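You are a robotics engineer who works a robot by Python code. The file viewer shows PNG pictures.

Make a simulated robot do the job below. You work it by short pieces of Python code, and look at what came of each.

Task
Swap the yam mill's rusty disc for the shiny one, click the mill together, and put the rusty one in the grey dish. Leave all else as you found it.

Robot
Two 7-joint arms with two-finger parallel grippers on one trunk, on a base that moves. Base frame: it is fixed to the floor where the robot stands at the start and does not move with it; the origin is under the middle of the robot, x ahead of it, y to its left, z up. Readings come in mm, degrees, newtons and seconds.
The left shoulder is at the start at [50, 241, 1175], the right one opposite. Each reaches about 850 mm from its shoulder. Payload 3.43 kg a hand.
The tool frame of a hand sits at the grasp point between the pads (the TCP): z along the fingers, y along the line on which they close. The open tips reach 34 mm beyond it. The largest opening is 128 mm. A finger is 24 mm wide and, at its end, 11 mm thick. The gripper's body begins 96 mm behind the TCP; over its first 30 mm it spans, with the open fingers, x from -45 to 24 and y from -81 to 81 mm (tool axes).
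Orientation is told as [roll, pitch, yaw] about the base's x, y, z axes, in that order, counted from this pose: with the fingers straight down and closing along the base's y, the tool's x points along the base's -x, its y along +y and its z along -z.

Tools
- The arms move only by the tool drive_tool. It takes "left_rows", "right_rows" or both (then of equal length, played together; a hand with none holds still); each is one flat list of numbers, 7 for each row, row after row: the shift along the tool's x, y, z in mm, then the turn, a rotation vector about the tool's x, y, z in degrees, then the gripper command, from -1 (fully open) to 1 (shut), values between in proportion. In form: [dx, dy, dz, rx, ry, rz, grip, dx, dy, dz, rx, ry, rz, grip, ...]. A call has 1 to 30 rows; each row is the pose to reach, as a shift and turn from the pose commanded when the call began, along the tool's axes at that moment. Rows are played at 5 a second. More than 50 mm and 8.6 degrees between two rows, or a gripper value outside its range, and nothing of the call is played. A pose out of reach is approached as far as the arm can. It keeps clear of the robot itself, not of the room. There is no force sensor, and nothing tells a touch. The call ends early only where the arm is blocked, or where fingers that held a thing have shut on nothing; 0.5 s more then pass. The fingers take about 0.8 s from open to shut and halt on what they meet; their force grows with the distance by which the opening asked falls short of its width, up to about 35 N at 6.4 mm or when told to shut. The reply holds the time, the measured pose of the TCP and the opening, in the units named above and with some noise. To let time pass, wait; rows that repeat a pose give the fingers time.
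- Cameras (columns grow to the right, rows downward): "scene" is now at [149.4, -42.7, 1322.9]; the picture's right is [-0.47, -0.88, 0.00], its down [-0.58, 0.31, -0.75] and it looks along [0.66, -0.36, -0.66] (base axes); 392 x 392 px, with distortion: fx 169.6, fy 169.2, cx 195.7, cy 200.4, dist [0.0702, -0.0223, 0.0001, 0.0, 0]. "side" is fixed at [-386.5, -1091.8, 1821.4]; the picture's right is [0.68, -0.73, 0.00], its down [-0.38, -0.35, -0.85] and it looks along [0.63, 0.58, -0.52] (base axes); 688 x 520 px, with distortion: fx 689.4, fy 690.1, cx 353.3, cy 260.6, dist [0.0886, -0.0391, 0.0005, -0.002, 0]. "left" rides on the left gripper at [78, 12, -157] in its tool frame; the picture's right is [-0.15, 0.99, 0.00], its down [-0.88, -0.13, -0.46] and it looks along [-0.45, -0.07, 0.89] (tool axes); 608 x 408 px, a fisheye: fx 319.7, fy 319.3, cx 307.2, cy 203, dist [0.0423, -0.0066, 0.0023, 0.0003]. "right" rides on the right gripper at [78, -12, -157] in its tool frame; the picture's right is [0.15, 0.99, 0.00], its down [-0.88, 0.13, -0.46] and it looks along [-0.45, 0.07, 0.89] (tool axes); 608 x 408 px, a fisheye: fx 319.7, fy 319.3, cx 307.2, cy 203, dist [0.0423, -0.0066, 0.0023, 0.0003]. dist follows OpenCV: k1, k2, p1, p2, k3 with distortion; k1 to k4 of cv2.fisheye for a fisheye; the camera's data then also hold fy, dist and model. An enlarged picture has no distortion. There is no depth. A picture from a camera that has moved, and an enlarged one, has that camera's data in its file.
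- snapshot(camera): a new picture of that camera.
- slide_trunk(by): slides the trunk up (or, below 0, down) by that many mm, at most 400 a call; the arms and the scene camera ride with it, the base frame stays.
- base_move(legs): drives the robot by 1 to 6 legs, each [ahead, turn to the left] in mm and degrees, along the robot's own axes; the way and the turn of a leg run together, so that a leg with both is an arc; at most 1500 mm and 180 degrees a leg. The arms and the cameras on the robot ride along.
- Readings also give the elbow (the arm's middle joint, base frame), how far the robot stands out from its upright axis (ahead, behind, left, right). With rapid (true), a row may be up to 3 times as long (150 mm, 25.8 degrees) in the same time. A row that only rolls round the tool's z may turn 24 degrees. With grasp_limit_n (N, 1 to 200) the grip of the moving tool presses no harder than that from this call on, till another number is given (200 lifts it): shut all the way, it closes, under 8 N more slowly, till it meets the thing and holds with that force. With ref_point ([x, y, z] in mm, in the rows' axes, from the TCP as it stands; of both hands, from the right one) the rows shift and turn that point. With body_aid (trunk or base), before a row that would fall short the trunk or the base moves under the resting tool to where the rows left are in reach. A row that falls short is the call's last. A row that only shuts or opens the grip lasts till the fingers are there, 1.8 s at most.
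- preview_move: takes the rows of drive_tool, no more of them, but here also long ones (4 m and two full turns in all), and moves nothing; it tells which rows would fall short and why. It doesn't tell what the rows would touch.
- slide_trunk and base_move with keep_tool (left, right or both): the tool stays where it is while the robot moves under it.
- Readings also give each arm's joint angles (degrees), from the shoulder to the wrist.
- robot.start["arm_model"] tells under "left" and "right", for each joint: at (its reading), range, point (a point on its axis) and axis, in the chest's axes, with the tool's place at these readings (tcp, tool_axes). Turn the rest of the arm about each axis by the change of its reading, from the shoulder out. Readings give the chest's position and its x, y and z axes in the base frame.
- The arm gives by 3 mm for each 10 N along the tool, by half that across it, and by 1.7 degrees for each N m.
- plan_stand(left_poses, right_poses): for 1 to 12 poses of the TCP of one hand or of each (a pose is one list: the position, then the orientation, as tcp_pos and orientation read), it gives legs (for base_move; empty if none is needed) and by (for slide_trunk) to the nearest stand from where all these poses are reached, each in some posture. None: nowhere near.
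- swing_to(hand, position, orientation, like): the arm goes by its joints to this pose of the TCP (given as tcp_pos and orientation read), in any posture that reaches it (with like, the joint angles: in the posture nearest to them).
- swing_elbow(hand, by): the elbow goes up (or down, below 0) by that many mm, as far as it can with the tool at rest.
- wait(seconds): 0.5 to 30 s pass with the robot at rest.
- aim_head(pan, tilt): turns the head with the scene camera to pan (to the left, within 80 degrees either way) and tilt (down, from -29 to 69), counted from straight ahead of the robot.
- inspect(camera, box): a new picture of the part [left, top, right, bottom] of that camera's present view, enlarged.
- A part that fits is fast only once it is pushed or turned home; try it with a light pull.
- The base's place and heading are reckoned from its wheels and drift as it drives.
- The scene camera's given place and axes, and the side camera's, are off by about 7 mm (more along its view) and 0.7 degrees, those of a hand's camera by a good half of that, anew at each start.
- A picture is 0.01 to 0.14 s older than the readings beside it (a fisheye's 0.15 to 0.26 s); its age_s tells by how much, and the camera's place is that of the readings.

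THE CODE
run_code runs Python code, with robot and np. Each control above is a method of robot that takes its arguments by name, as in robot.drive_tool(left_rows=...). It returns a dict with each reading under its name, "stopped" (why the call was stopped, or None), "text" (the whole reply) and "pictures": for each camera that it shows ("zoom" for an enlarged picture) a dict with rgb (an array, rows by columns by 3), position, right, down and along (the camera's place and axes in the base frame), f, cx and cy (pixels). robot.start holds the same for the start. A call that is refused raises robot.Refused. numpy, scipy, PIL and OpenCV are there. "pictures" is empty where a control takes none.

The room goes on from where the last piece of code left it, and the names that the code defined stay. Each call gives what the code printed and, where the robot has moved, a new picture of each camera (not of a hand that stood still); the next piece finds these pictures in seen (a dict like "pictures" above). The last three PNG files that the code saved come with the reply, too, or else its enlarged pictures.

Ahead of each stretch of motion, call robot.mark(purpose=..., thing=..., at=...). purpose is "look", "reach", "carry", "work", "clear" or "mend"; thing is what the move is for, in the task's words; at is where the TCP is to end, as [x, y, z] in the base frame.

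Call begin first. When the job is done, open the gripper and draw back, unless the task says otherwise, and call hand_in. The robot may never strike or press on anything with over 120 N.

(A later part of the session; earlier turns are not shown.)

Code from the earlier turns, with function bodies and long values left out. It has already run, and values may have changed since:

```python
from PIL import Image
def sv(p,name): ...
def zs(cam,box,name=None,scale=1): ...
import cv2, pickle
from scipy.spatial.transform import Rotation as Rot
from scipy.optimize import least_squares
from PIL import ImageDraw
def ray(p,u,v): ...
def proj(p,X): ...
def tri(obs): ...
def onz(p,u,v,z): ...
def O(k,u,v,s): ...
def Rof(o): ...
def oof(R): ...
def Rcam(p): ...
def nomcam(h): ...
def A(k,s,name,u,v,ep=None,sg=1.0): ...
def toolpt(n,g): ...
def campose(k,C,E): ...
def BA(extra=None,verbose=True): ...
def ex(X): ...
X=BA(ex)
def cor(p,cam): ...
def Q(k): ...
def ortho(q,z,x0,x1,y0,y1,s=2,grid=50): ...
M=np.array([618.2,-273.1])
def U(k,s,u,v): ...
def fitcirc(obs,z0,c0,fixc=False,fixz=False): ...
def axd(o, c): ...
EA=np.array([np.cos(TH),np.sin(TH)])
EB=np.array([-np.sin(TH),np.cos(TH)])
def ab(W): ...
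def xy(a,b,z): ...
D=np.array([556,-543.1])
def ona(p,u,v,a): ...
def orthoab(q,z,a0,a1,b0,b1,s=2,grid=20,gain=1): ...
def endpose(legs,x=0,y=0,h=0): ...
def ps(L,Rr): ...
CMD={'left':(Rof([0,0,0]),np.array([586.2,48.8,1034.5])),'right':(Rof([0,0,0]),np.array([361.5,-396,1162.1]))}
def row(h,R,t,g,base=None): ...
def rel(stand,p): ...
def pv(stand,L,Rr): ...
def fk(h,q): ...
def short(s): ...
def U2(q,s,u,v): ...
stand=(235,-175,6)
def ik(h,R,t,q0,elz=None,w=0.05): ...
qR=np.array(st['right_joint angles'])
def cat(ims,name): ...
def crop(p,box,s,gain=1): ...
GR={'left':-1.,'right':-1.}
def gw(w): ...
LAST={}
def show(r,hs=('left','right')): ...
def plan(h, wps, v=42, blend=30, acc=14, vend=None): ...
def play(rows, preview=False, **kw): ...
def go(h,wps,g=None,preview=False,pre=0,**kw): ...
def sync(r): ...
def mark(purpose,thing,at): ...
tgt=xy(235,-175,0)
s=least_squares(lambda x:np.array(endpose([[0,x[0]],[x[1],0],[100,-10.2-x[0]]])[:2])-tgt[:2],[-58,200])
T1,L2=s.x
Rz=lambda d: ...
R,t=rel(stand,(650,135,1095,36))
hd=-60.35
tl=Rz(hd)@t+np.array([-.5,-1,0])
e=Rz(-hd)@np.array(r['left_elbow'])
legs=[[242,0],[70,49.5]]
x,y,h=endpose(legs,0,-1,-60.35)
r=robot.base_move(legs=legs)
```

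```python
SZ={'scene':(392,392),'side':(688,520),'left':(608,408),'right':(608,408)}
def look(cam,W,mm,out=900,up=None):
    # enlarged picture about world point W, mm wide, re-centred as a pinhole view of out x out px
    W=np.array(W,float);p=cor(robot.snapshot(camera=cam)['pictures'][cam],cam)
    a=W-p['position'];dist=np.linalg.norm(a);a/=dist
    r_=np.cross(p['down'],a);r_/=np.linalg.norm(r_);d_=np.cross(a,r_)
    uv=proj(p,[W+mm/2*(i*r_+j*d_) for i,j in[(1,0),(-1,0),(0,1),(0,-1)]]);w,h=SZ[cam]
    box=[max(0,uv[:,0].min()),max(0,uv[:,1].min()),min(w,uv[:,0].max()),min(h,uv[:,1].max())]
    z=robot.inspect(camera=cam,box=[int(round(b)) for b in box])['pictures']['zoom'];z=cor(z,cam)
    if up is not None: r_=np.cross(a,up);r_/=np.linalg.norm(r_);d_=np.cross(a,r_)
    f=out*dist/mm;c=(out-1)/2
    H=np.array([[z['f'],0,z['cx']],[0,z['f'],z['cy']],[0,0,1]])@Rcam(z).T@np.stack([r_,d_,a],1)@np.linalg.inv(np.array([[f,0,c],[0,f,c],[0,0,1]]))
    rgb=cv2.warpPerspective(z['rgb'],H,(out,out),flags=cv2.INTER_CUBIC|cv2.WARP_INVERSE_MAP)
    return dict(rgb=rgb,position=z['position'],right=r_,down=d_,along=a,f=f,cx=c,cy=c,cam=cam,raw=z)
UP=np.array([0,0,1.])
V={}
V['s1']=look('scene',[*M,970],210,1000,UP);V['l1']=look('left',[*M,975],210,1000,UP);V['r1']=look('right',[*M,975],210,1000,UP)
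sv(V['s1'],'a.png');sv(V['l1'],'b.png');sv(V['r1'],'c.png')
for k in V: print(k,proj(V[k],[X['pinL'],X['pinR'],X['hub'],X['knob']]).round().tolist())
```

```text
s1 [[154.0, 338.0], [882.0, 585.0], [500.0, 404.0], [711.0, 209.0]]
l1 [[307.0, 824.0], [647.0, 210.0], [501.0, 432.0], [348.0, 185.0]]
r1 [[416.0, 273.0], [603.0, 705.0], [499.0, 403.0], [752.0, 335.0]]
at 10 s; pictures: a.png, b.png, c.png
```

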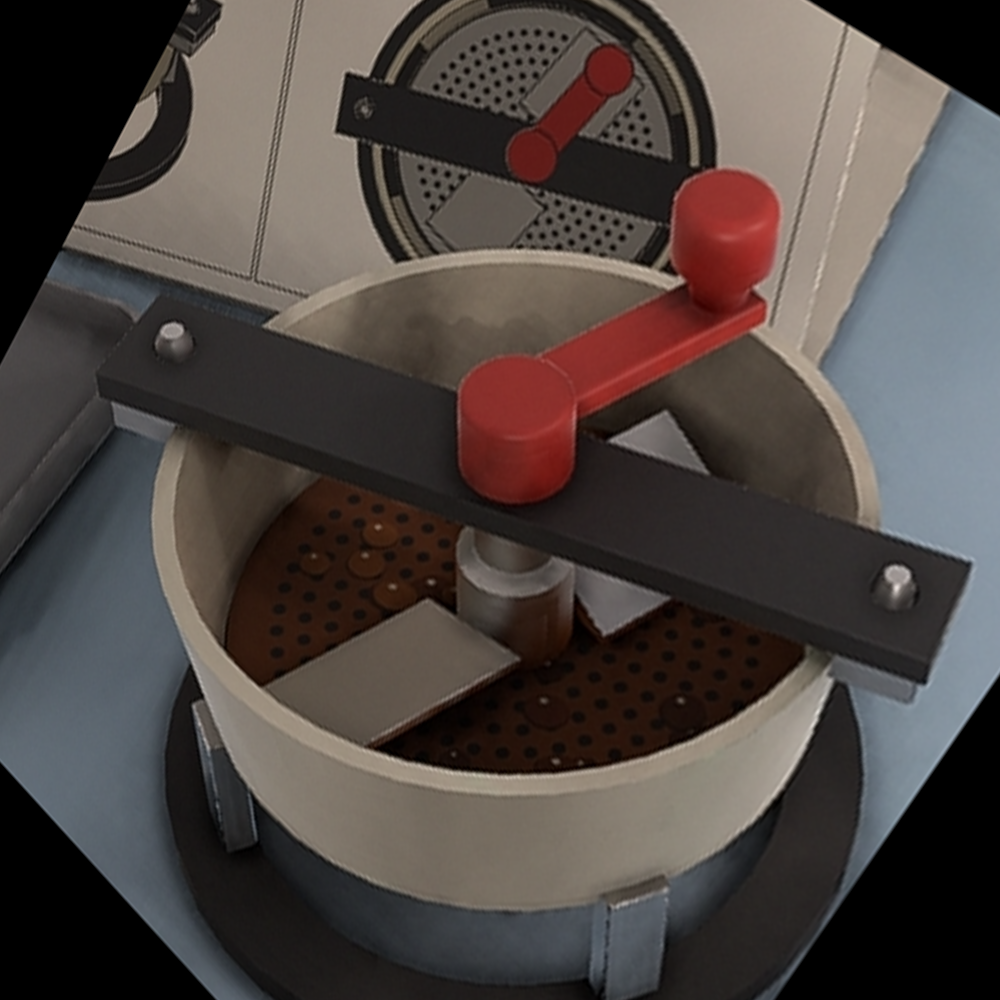

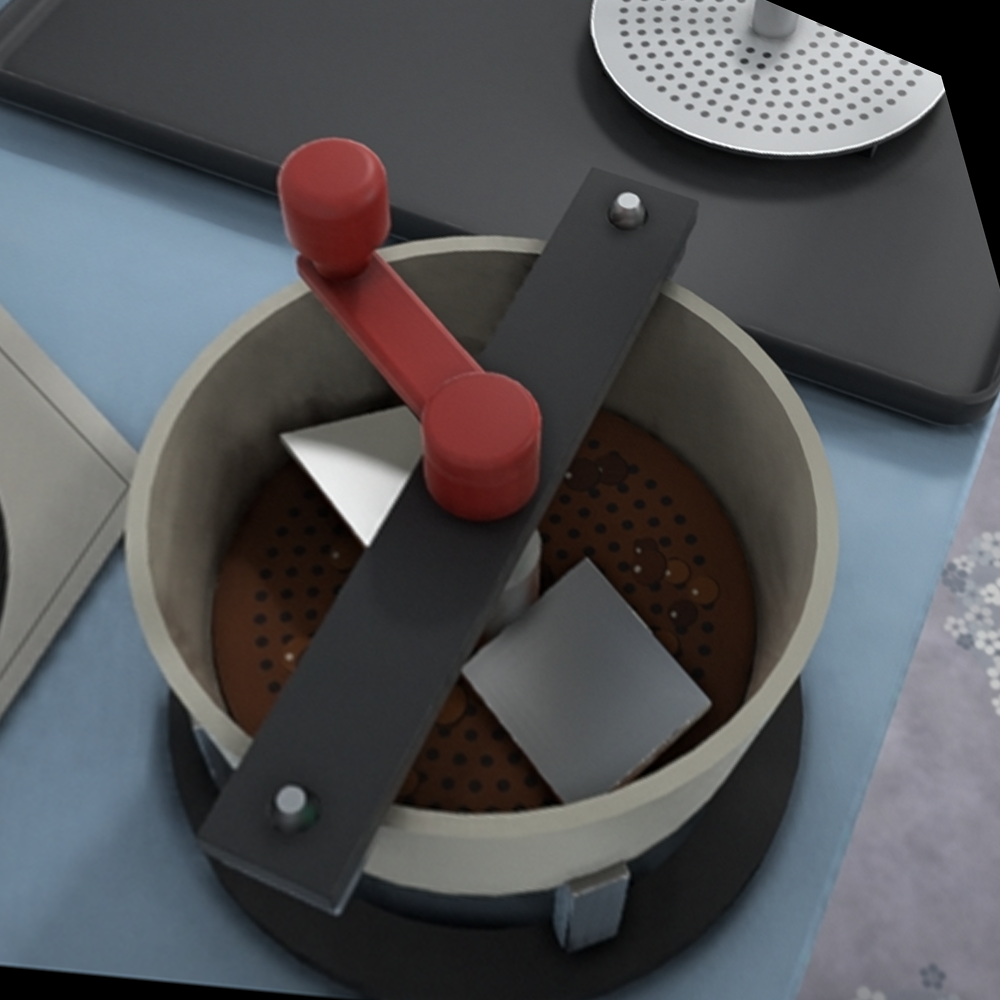

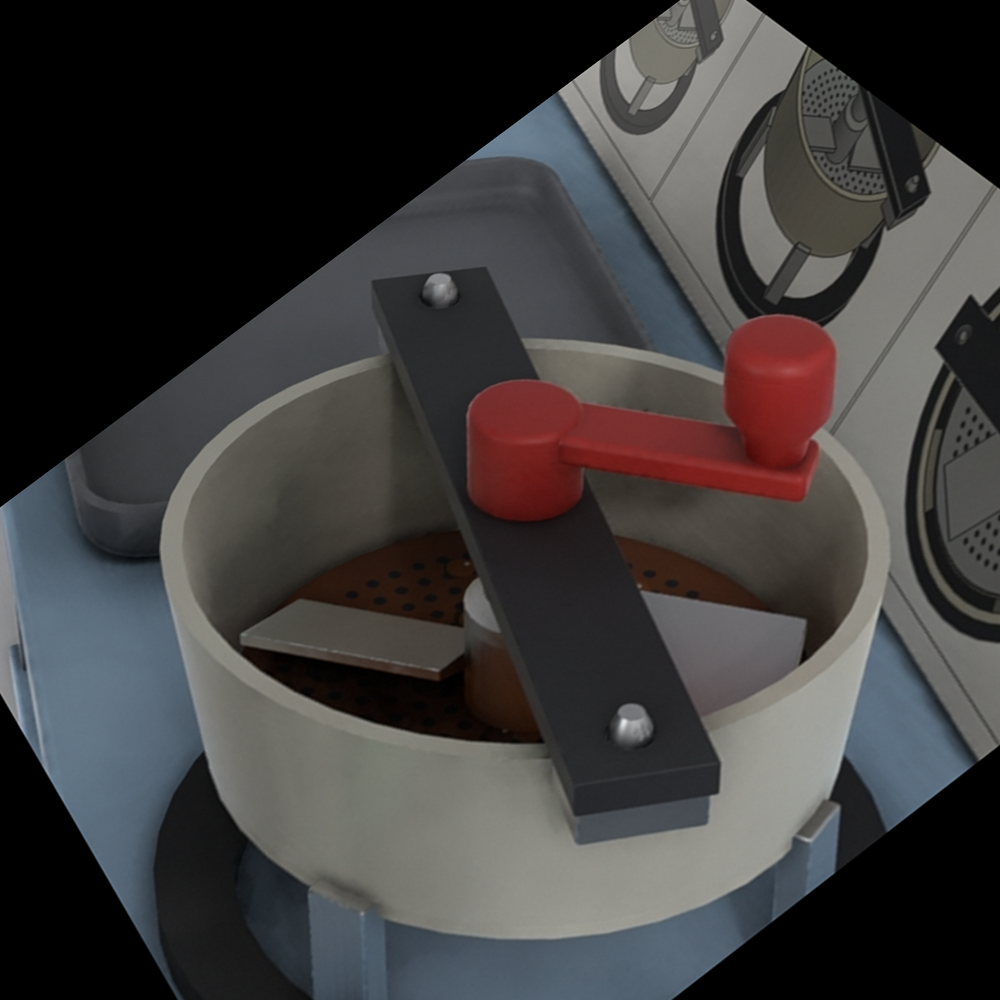

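```python
s1,l1,r1=V['s1'],V['l1'],V['r1']
F1={'pinL':[(s1,173,330),(l1,291,798),(r1,440,278)],'pinR':[(s1,898,574),(l1,629,201),(r1,632,710)],
'hub':[(s1,517,397),(l1,482,422),(r1,525,410)],'knob':[(s1,727,203),(l1,333,176),(r1,780,341)],
'barLn':[(s1,96,376),(l1,336,899),(r1,372,281)],'barLf':[(s1,159,295),(l1,198,835),(r1,488,267)],
'barRn':[(s1,930,666),(l1,698,202),(r1,574,786)],'barRf':[(s1,972,562),(l1,591,168),(r1,720,764)],
'blN_in_hi':[(s1,519,659),(l1,586,558),(r1,441,671)],'blN_out_hi':[(l1,711,704),(r1,241,638)],'blN_in_lo':[(s1,429,599),(l1,462,670)],
'blF_out_hi':[(s1,666,410),(l1,280,435),(r1,807,619)]}
X1={}
for n,o in F1.items():
    X1[n],e_=tri(o);print(n,X1[n],e_,X1[n]-X[n] if n in X else '')
for Y in(X,X1):
    d=Y['pinL']-Y['pinR'];k=Y['knob']-Y['hub'];print((Y['pinL']+Y['pinR'])/2,np.hypot(*d[:2]),np.degrees(np.arctan2(d[1],d[0]))-90,np.degrees(np.arctan2(k[1],k[0])))
V['s1d']=look('scene',[*(D+[3,-4]),890],150,800,UP);V['l1d']=look('left',[*(D+[3,-4]),890],150,800,UP);
cat([Image.fromarray(V[k]['rgb']) for k in('s1d','l1d')],'a.png')
def tcp_from_cam(h,p):
    Rn,tn=nomcam(h);Rt=Rcam(p)@Rn.T;return Rt,p['position']-Rt@tn
for h in('left','right'):
    Rt,tt=tcp_from_cam(h,seen[h]);print(h,tt,oof(Rt),LAST[h+'_tcp_pos'])
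    Rt,tt=tcp_from_cam(h,robot.snapshot(camera=h)['pictures'][h]);print(h,tt,oof(Rt))
    Rq,tq,_=fk(h,LAST[h+'_joint angles']);Rc=np.array(LAST['chest axes']).T;print(' fk',Rc@tq+LAST['chest position'],oof(Rc@Rq))
```

```text
pinL [ 644.96 -198.1   983.31] [0.7, 0.6, 0.3] [ 3.77 -3.97 -0.39]
pinR [ 599.62 -355.11  982.7 ] [0.2, 0.1, 0.1] [ 4.31 -3.05 -1.01]
hub [ 622.22 -276.17  997.53] [0.3, 0.1, 0.3] [ 4.26 -2.99 -1.52]
knob [ 658.04 -313.66 1023.05] [0.3, 0.2, 0.4] [ 4.04 -3.17 -1.12]
barLn [ 634.43 -183.05  977.62] [0.8, 0.4, 0.7] [ 3.53 -3.13 -0.76]
barLf [ 661.39 -190.56  977.7 ] [1.3, 0.8, 0.7] [ 3.83 -3.17 -0.41]
barRn [ 582.93 -362.65  976.74] [0.6, 0.6, 0.3] [ 3.59 -3.29 -1.64]
barRf [ 609.81 -370.34  976.84] [0.0, 0.3, 0.3] [ 4.   -3.64 -1.46]
blN_in_hi [ 599.13 -280.85  942.  ] [0.8, 0.5, 0.3] 
blN_out_hi [ 568.04 -248.92  941.5 ] [0.2, 0.2] 
blN_in_lo [ 624.29 -256.2   926.75] [0.3, 0.3] 
blF_out_hi [ 676.72 -304.43  942.4 ] [0.6, 0.4, 0.4] 
[ 618.25 -273.09  983.7 ] 164.45366239700652 -16.19448509528874 -45.99363591989499
[ 622.29 -276.6   983.  ] 163.4189075163833 -16.105113454355873 -46.30521998712635
left [ 664.16  -81.76 1093.94] [-0.11  0.13 18.78] [662.4, -80.3, 1094.8]
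left [ 664.16  -81.76 1093.94] [-0.11  0.13 18.78]
 fk [ 665.01  -81.82 1095.13] [-0.18 -0.01 18.74]
right [ 451.69 -713.08 1162.28] [  0.02   0.02 -11.53] [452.8, -712.0, 1163.3]
right [ 451.69 -713.08 1162.28] [  0.02   0.02 -11.53]
 fk [ 454.21 -712.96 1162.22] [  0.08  -0.13 -11.43]
at 10 s; pictures: a.png
```

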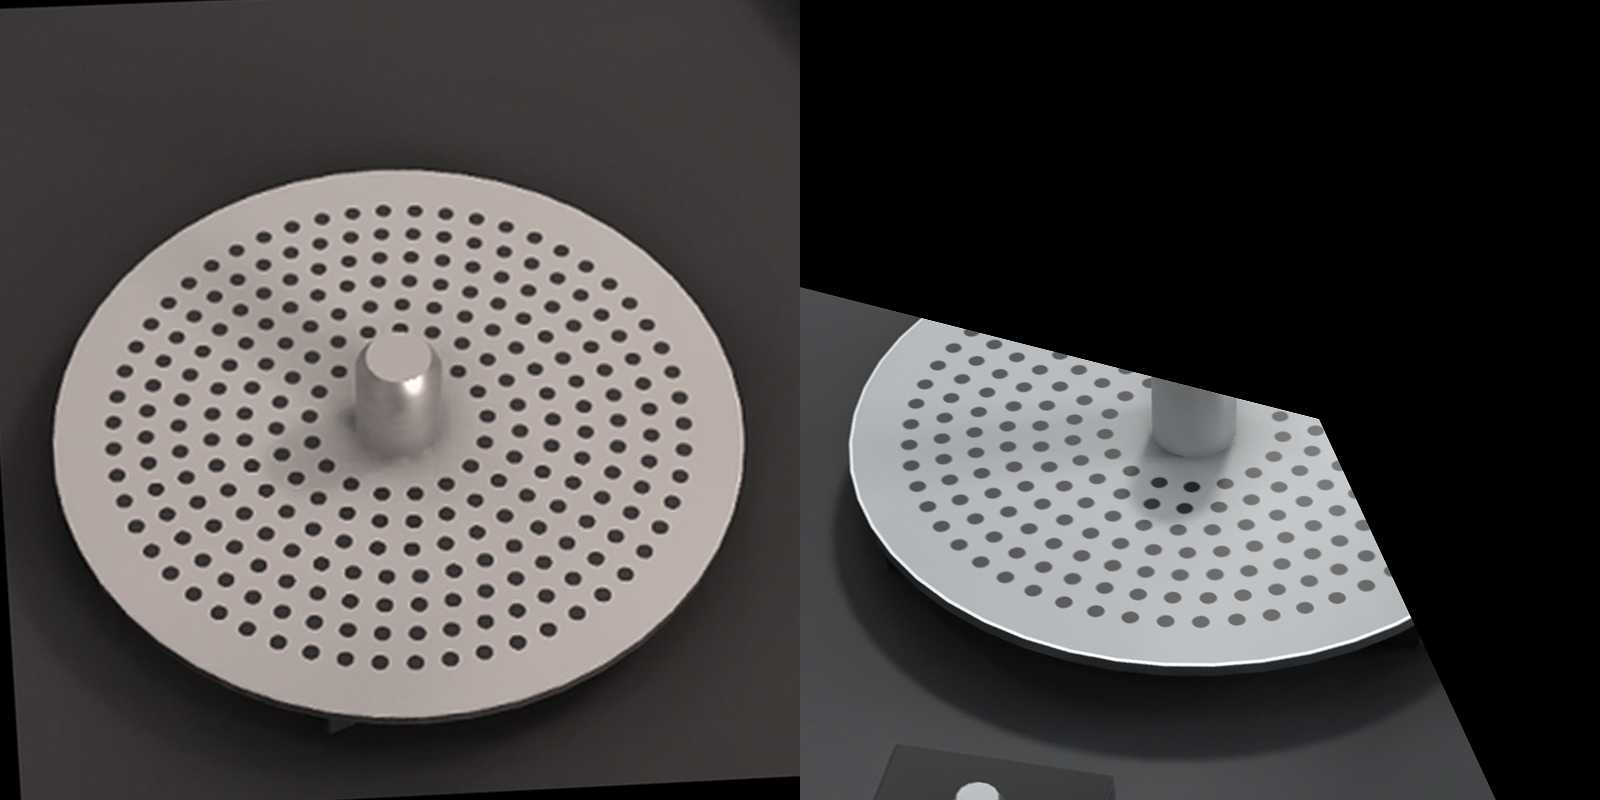

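```python
SH=np.array([4.0,-3.4])
def ab(W): W=np.array(W,float);return np.array([(W[:2]-SH)@EA,(W[:2]-SH)@EB,W[2]])
def xy(a,b,z): return np.array([*(a*EA+b*EB+SH),z])
def RY(y): return Rof([0,0,y-16.15])
M=np.array([622.3,-276.5]);D=onz(V['s1d'],398.5,356,903.7)[:2];print(D)
CMD['left']=(Rof([-0.1,0,18.75]),np.array([664,-81.5,1095.]))
Rc=np.array(LAST['chest axes']).T;tc=np.array(LAST['chest position'])
tg=xy(660,-110,1112)
q,e_=ik('right',Rc.T@RY(-30),Rc.T@(tg-tc),np.array([110,20,-100,80,-60,90,-70.]),125);print(q,e_)
for s in np.linspace(0,1,9):
    Rq,tq,pts=fk('right',qR+(q-qR)*s);print(ab(Rc@tq+tc).round(),oof(Rc@Rq).round(),ab(Rc@pts[3]+tc).round())
```

```text
[ 558.67 -546.54]
[113.7    2.72 -88.83  75.83 -67.44  97.74 -70.34] 0.012988144095097343
[ 630. -556. 1162.] [  0.   0. -11.] [ 370. -690. 1327.]
[ 628. -596. 1132.] [ 15.   1. -31.] [ 341. -725. 1257.]
[ 644. -586. 1090.] [ 28.   9. -41.] [ 351. -734. 1180.]
[ 675. -529. 1059.] [ 36.  21. -43.] [ 397. -719. 1119.]
[ 704. -435. 1054.] [ 39.  30. -39.] [ 466. -680. 1091.]
[ 714. -328. 1071.] [ 35.  34. -35.] [ 537. -622. 1103.]
[ 700. -227. 1094.] [ 23.  31. -36.] [ 590. -552. 1152.]
[ 674. -152. 1107.] [  9.  20. -40.] [ 609. -475. 1224.]
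[ 660. -110. 1112.] [  0.   0. -46.] [ 589. -398. 1300.]
at 10 s; pictures: none, as the robot has not moved
```

```python
mark('reach',"the yam mill's crank",[*M,1015])
r=robot.swing_to(hand='right',position=[float(v) for v in tg],orientation=[0,0,-46.15],like=[float(v) for v in q])
CMD['right']=(RY(-30),tg);show(r)
V['r2']=look('right',[*M,985],210,1000);sv(V['r2'],'a.png')
V['s2']=look('scene',[*M,1040],300,1000,UP);sv(V['s2'],'b.png')
print(proj(V['r2'],[X1[n] for n in('pinL','pinR','hub','knob')]))
Rt,tt=tcp_from_cam('right',robot.snapshot(camera='right')['pictures']['right']);print(tt-tg,oof(Rt))
```

```text
stopped None clock 14.7 base [176.4, -252.0, -11.6] chest [177.3, -252.8, 1174.9]
  left [ 662.2  -80.4 1094.9] err [-1.8  1.1 -0.1] ori [-0.2, 0.0, 18.8] w 40.6 q [135.2, 47.5, -122.1, 99.6, -61.0, 89.2, -106.4] elbow ab [ 410.09  284.93 1326.2 ]
  right [ 608.  -293.2 1110.8] err [ 0.9  -0.03 -1.2 ] ori [0.0, -0.1, -46.1] w 128.0 q [112.5, 2.5, -87.5, 75.4, -68.9, 98.8, -70.2] elbow ab [ 588.93 -396.23 1293.2 ]
[[865.81 364.09]
 [139.31 627.02]
 [504.68 516.01]
 [465.01 806.8 ]]
[-0.42  0.06 -0.27] [ -0.09  -0.04 -46.26]
at 15 s; pictures: scene, right, side, a.png, b.png
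```

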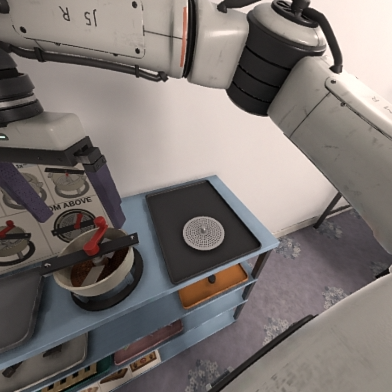

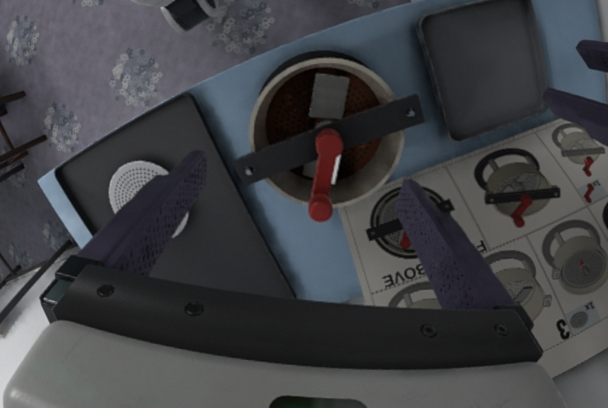

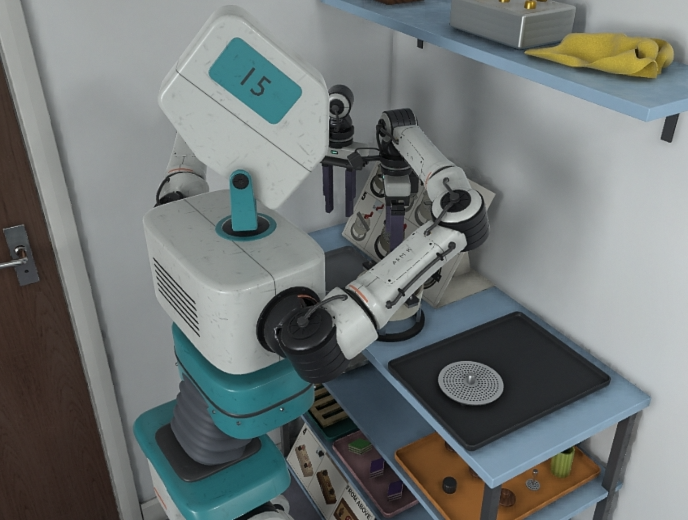

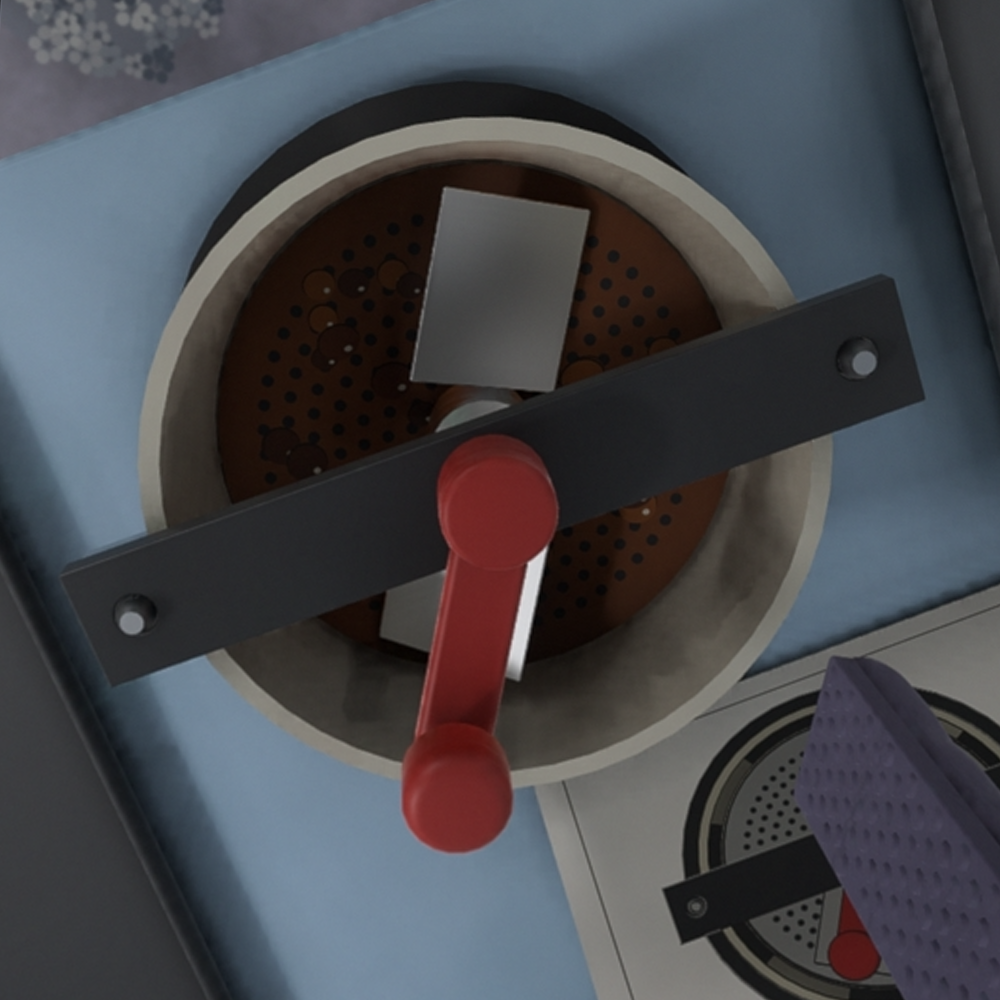

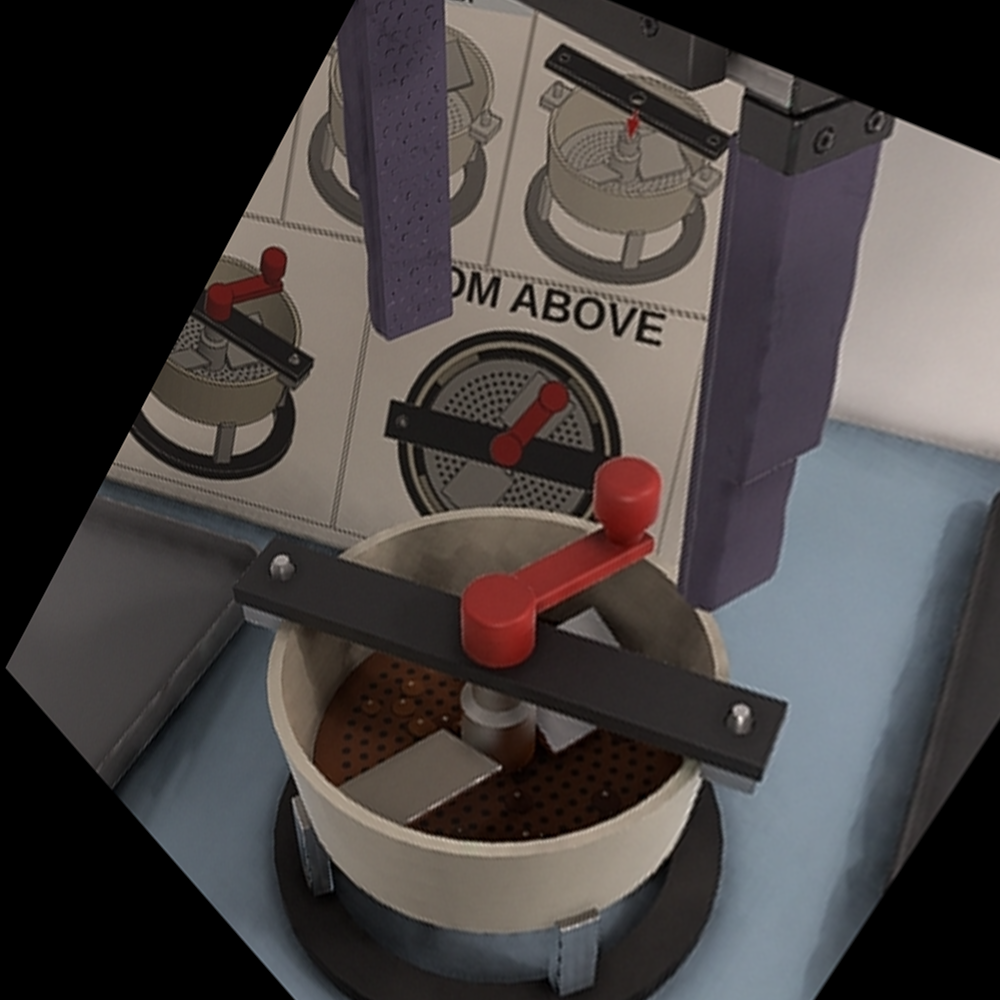

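```python
_cor=cor
def cor(p,cam):
    if cam in('left','right'):
        Rt,tt=CMD[cam];Rn,tn=nomcam(cam);R=Rt@Rn;p=dict(p);p.update(position=tt+Rt@tn,right=R[:,0],down=R[:,1],along=R[:,2])
    return _cor(p,cam)
def recmd(v,h):
    # the same view, placed by the commanded pose
    old=_cor(robot.snapshot(camera=h)['pictures'][h],h);new=cor(old,h);dR=Rcam(new)@Rcam(old).T
    q=dict(v);q.update(position=new['position'],right=dR@v['right'],down=dR@v['down'],along=dR@v['along']);return q
v=recmd(V['r2'],'right');V['r2c']=v
a,b=onz(v,863,362,983),onz(v,131,623,983);print(a,b,(a+b)/2,np.linalg.norm(a-b),np.degrees(np.arctan2(*(a-b)[1::-1]))-90,onz(v,500,513,997.5),onz(v,458,803,1023))
M=(M+2*(a+b)[:2]/2)/3;print(M)
mark('reach',"the yam mill's crank",[*M,1014])
r=go('right',[(RY(-30),[*M,1075]),(RY(-30),[*M,1014])],g=gw(42),v=25,acc=9)
def circ(c,r_,z,n=48): t=np.linspace(0,2*np.pi,n);return np.c_[c[0]+r_*np.cos(t),c[1]+r_*np.sin(t),np.full(n,z)]
def over(v,curves,name=None,gain=1,col=(0,255,0)):
    im=Image.fromarray(np.clip(v['rgb']*float(gain),0,255).astype(np.uint8));d=ImageDraw.Draw(im)
    for c in curves:
        for u,w in proj(v,c): d.ellipse([u-1.2,w-1.2,u+1.2,w+1.2],fill=col)
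    if name: im.save(name)
    return im
V['r3']=look('right',[*M,990],90,900);V['s3']=look('scene',[*M,995],130,800,UP);V['l3']=look('left',[*M,995],130,800,UP)
over(V['r3'],[circ(M,12,997.5),circ(M,12,978)],'a.png',1.5)
cat([over(V['s3'],[]),over(V['l3'],[])],'b.png')
```

```text
[ 644.82 -198.01  983.  ] [ 598.47 -355.72  983.  ] [ 621.64 -276.87  983.  ] 164.3749397415913 -16.376424473681055 [ 621.71 -276.44  997.5 ] [ 657.22 -314.16 1023.  ]
[ 621.86 -276.74]
stopped None clock 16.3 base [176.4, -252.0, -11.6] chest [177.3, -252.7, 1174.9]
  right [ 620.6 -276.6 1014.2] err [-1.26  0.14  0.2 ] ori [0.0, 0.0, -46.1] w 41.5 q [103.3, 0.2, -93.5, 76.9, -76.1, 89.8, -69.0] elbow ab [ 604.79 -383.81 1245.4 ]
at 16 s; pictures: scene, right, side, a.png, b.png
```

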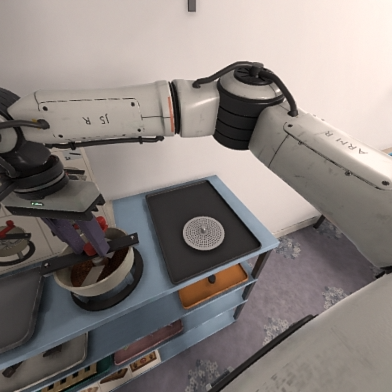

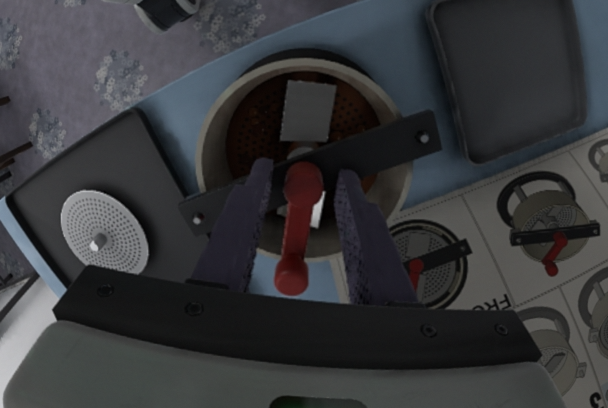

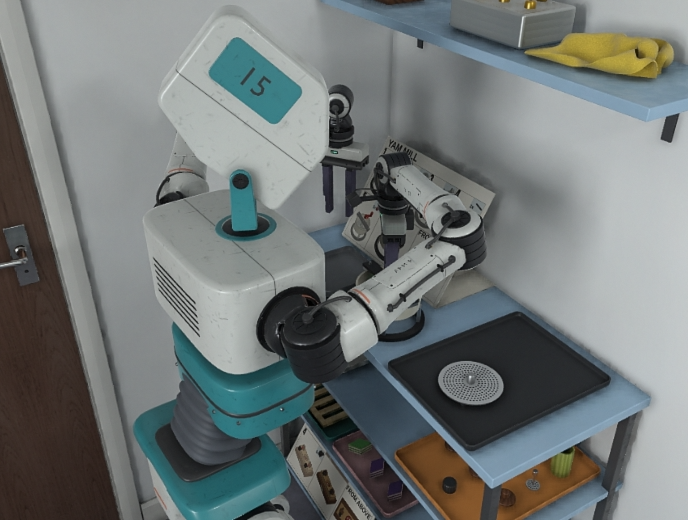

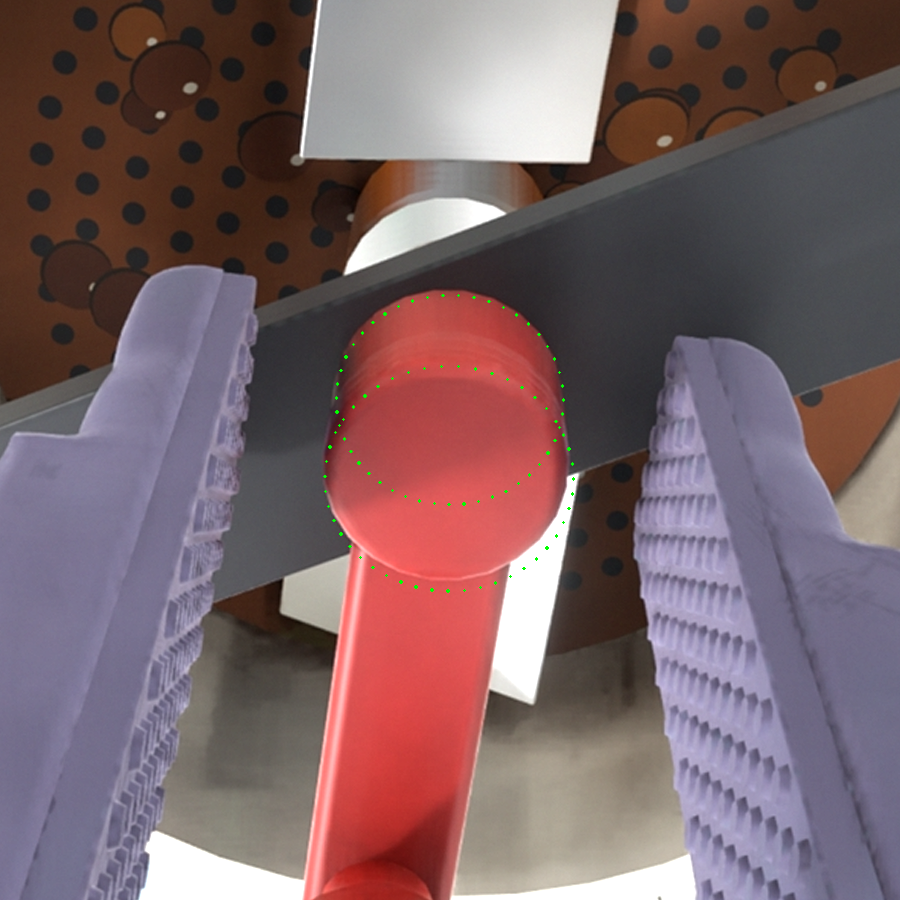

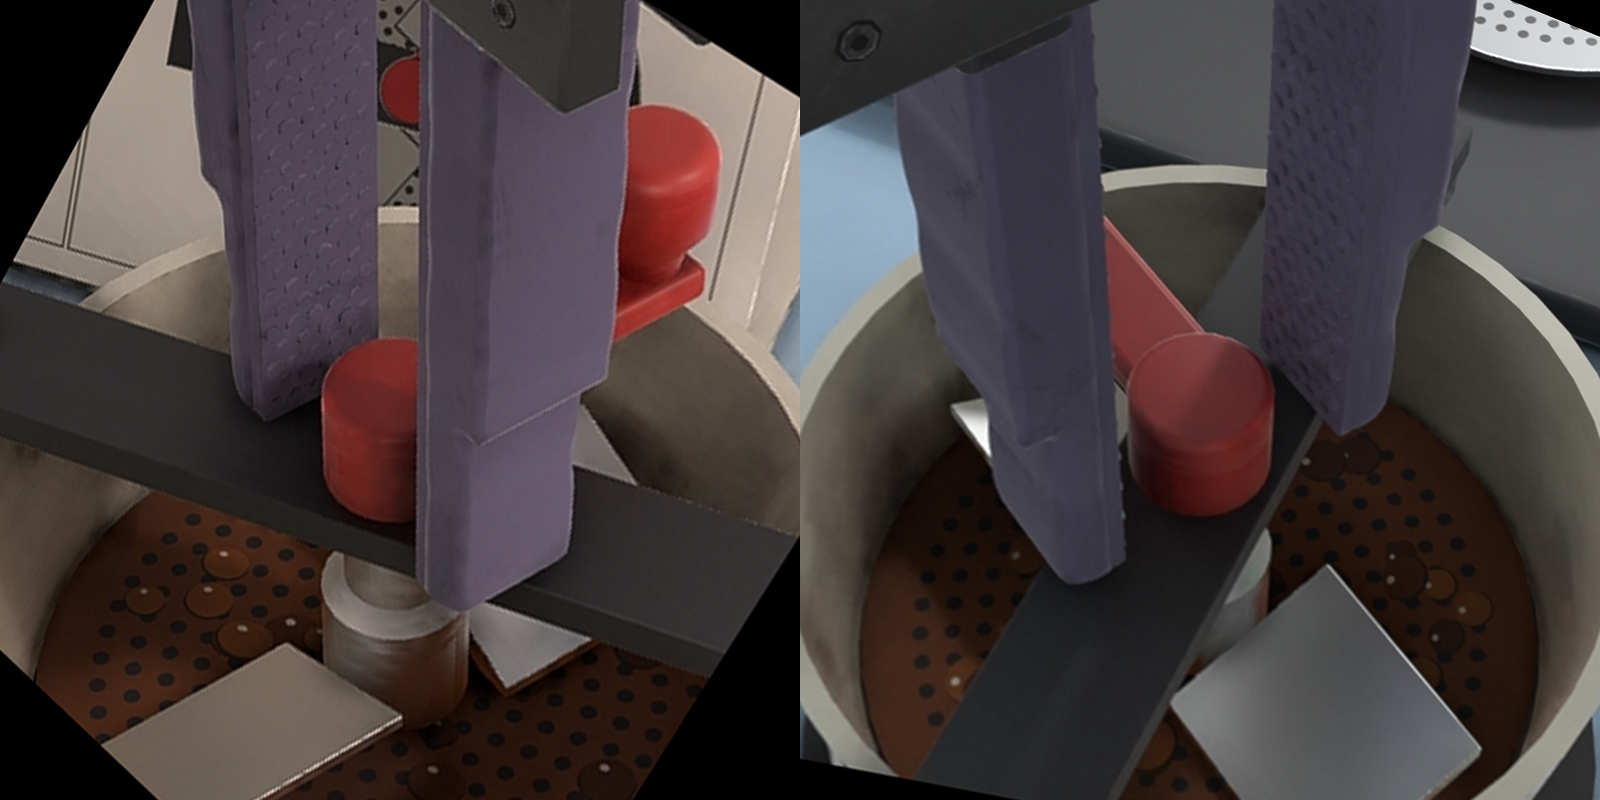

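```python
def grip(h,g,n=1,**kw): return play({h:[(*CMD[h],g)]*n},**kw)
def inhand(h,pt,mm,out=900):
    R,t=CMD[h];return look(h,t+R@np.array(pt,float),mm,out)
V['crank_open']=inhand('right',[0,0,30],210,1000)
grip('right',1)
V['crank_ref']=inhand('right',[-20,0,20],110);V['crank_refw']=inhand('right',[0,0,30],210,1000)
V['s_cr']=look('scene',[*M,950],240,800,UP);V['l_cr']=look('left',[*M,960],240,800,UP)
V['s_crz']=look('scene',[*M,985],90,800,UP);V['l_crz']=look('left',[*M,985],90,800,UP)
mark('work',"the yam mill's crank",[*M,1022])
r=go('right',[(RY(-30),[*M,1022])],v=3,acc=3)
a=look('scene',[*M,950],240,800,UP);b=look('left',[*M,960],240,800,UP)
cat([over(V['s_cr'],[]),over(a,[])],'a.png');cat([over(V['l_cr'],[]),over(b,[])],'b.png')
```

```text
stopped None clock 17.3 base [176.4, -252.0, -11.6] chest [177.3, -252.7, 1174.9]
  right [ 620.6 -276.7 1014.3] err [-1.26  0.04  0.3 ] ori [0.0, 0.0, -46.1] w 22.7 q [103.3, 0.2, -93.5, 76.9, -76.1, 89.8, -69.0] elbow ab [ 604.79 -383.81 1245.4 ]
stopped None clock 18.6 base [176.4, -252.0, -11.6] chest [177.2, -252.7, 1174.9]
  right [ 620.8 -277.2 1022. ] err [-1.06 -0.46  0.  ] ori [0.0, 0.0, -46.1] w 22.7 q [104.0, 0.1, -92.9, 76.4, -75.6, 90.6, -69.2] elbow ab [ 602.5  -383.43 1250.1 ]
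at 19 s; pictures: scene, right, side, a.png, b.png
```

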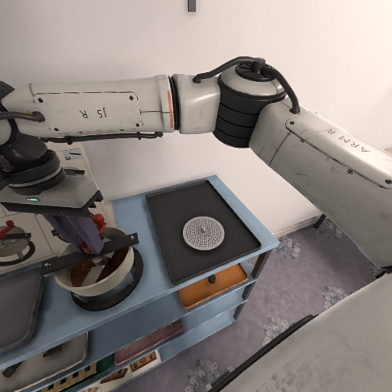

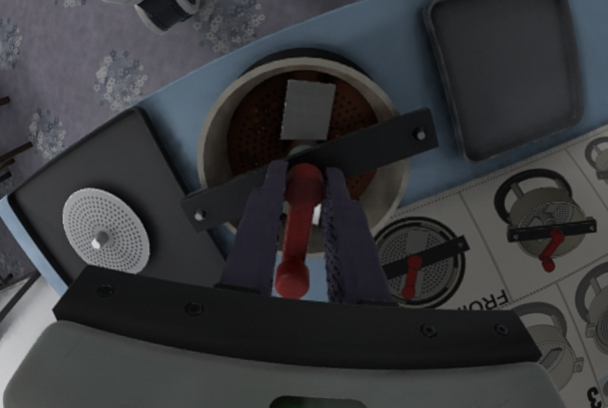

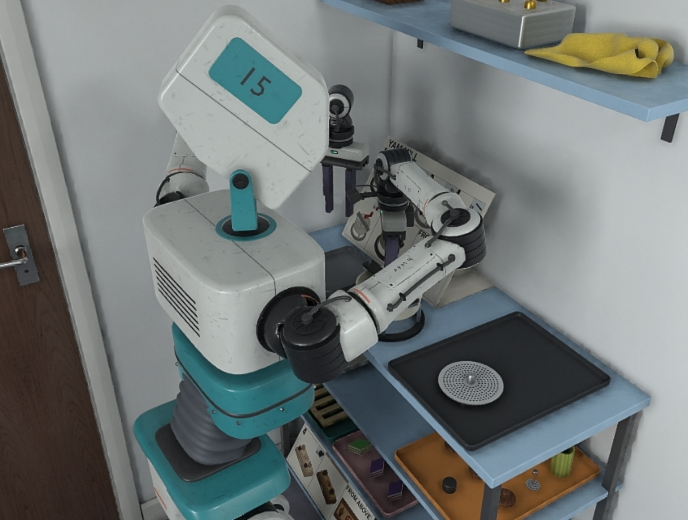

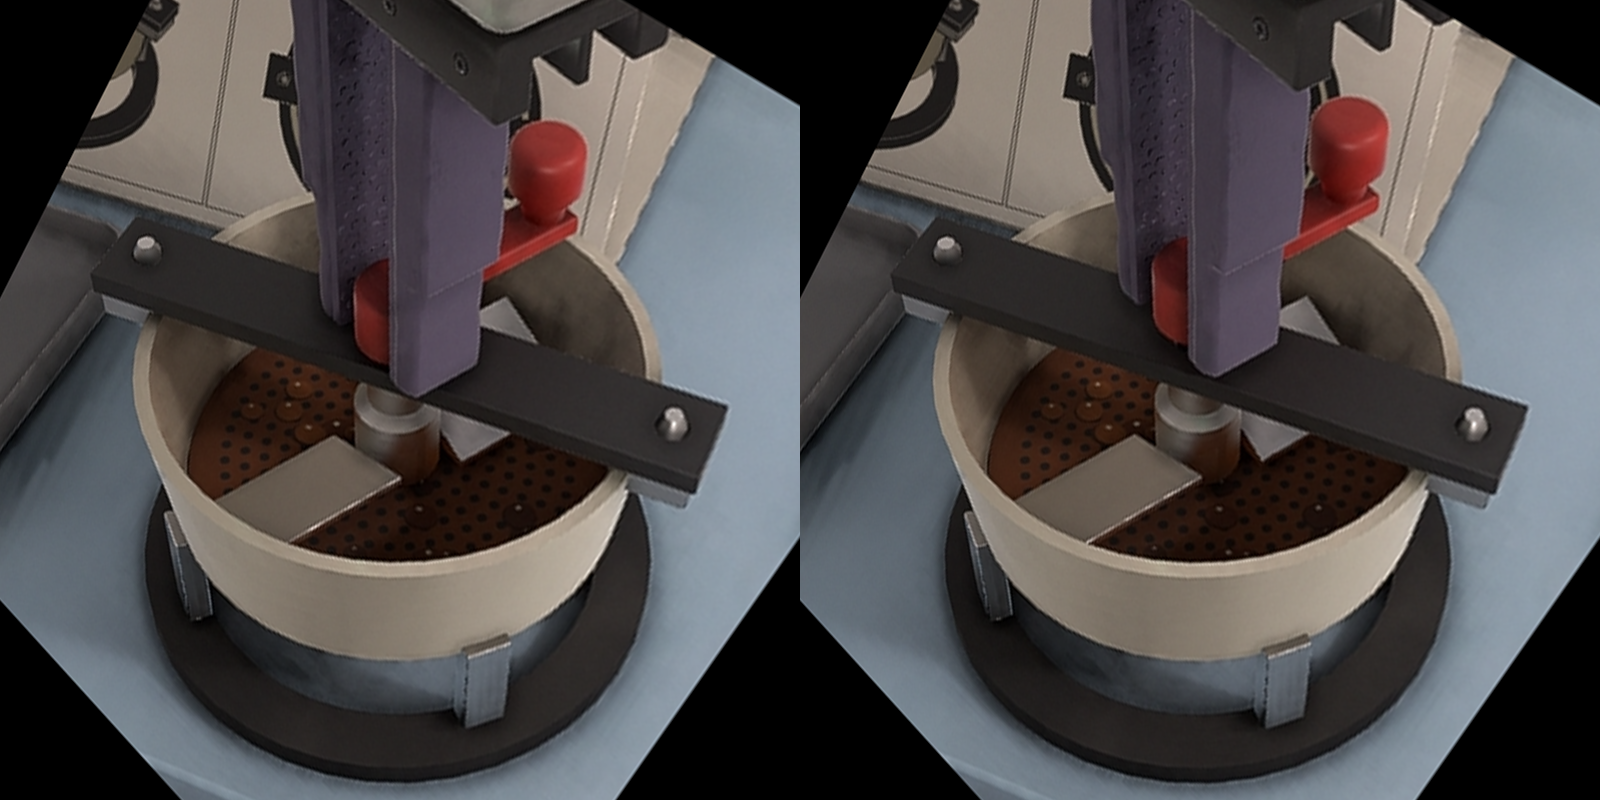

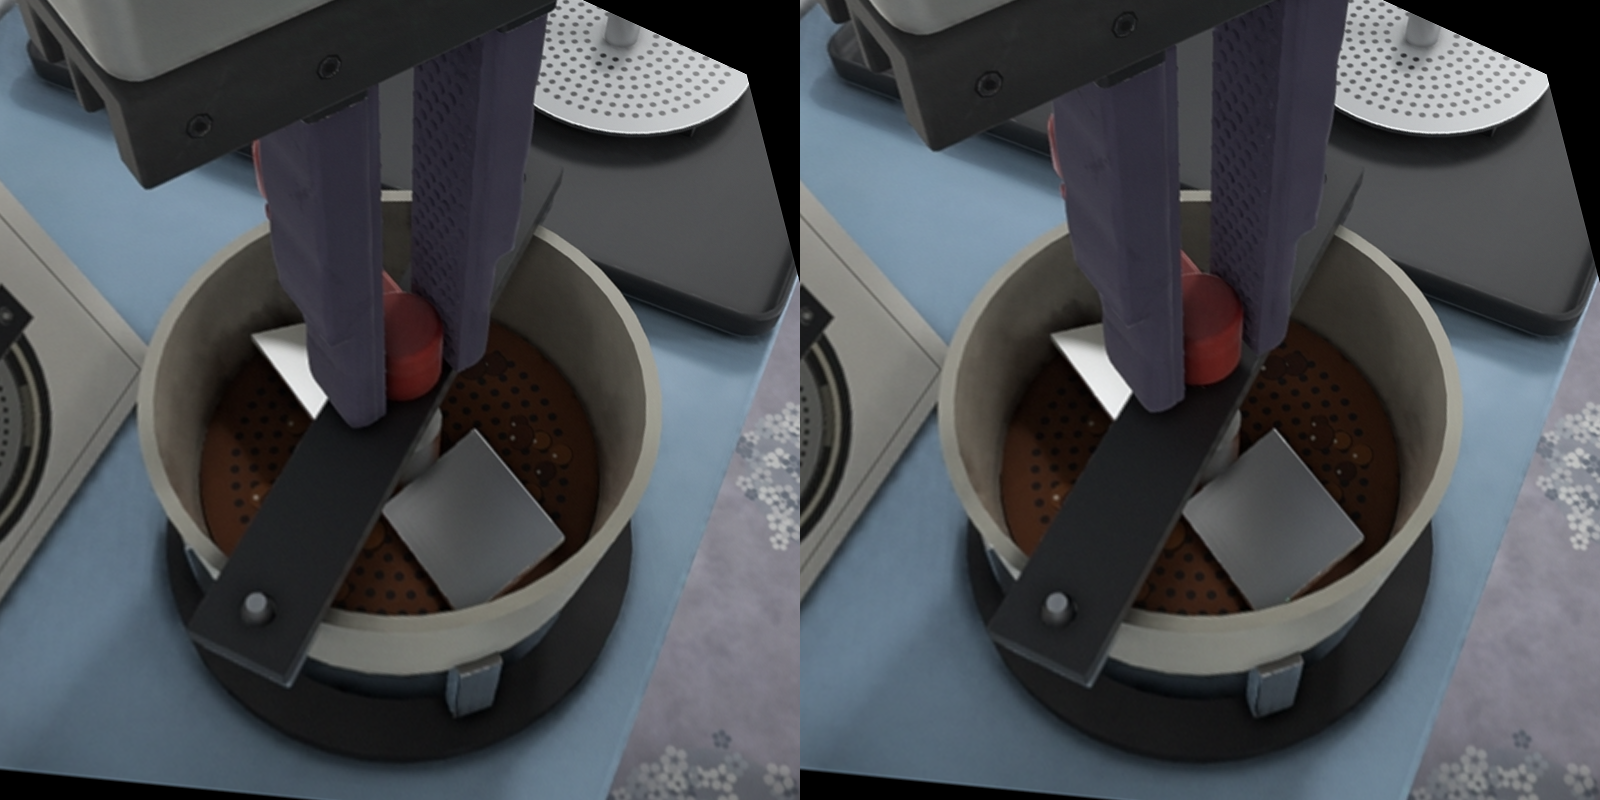

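```python
PCR=xy(626,-450,909.3)
mark('carry',"the yam mill's crank",PCR)
r=go('right',[(RY(-30),[*M,1058]),(RY(-62),xy(648,-270,1045)),(RY(-90),xy(626,-450,985)),(RY(-90),xy(626,-450,916))],blend=[18,80,45])
V['r4']=look('right',xy(630,-440,880),160,900);V['s4']=look('scene',xy(630,-450,885),150,800,UP);V['d4']=look('side',xy(630,-450,885)-[*SH,-.7],200,800,UP)
over(V['r4'],[],'a.png',1.6);cat([over(V['s4'],[],gain=1.6),over(V['d4'],[],gain=1.6)],'b.png')
V['s4m']=look('scene',[*M,980],70,800,UP);V['l4m']=look('left',[*M,980],70,800,UP);cat([over(V['s4m'],[],gain=1.4),over(V['l4m'],[],gain=1.4)],'c.png')
```

```text
stopped None clock 21.8 base [176.4, -252.0, -11.6] chest [177.3, -252.8, 1174.3]
  right [ 478.1 -608.8  915.9] err [-1.5   1.38 -0.1 ] ori [-0.2, -0.2, -105.9] w 22.7 q [102.2, 68.1, -108.6, 123.9, -90.3, 81.6, -30.5] elbow ab [ 459.31 -694.54 1195.2 ]
at 22 s; pictures: scene, right, side, a.png, b.png, c.png
```

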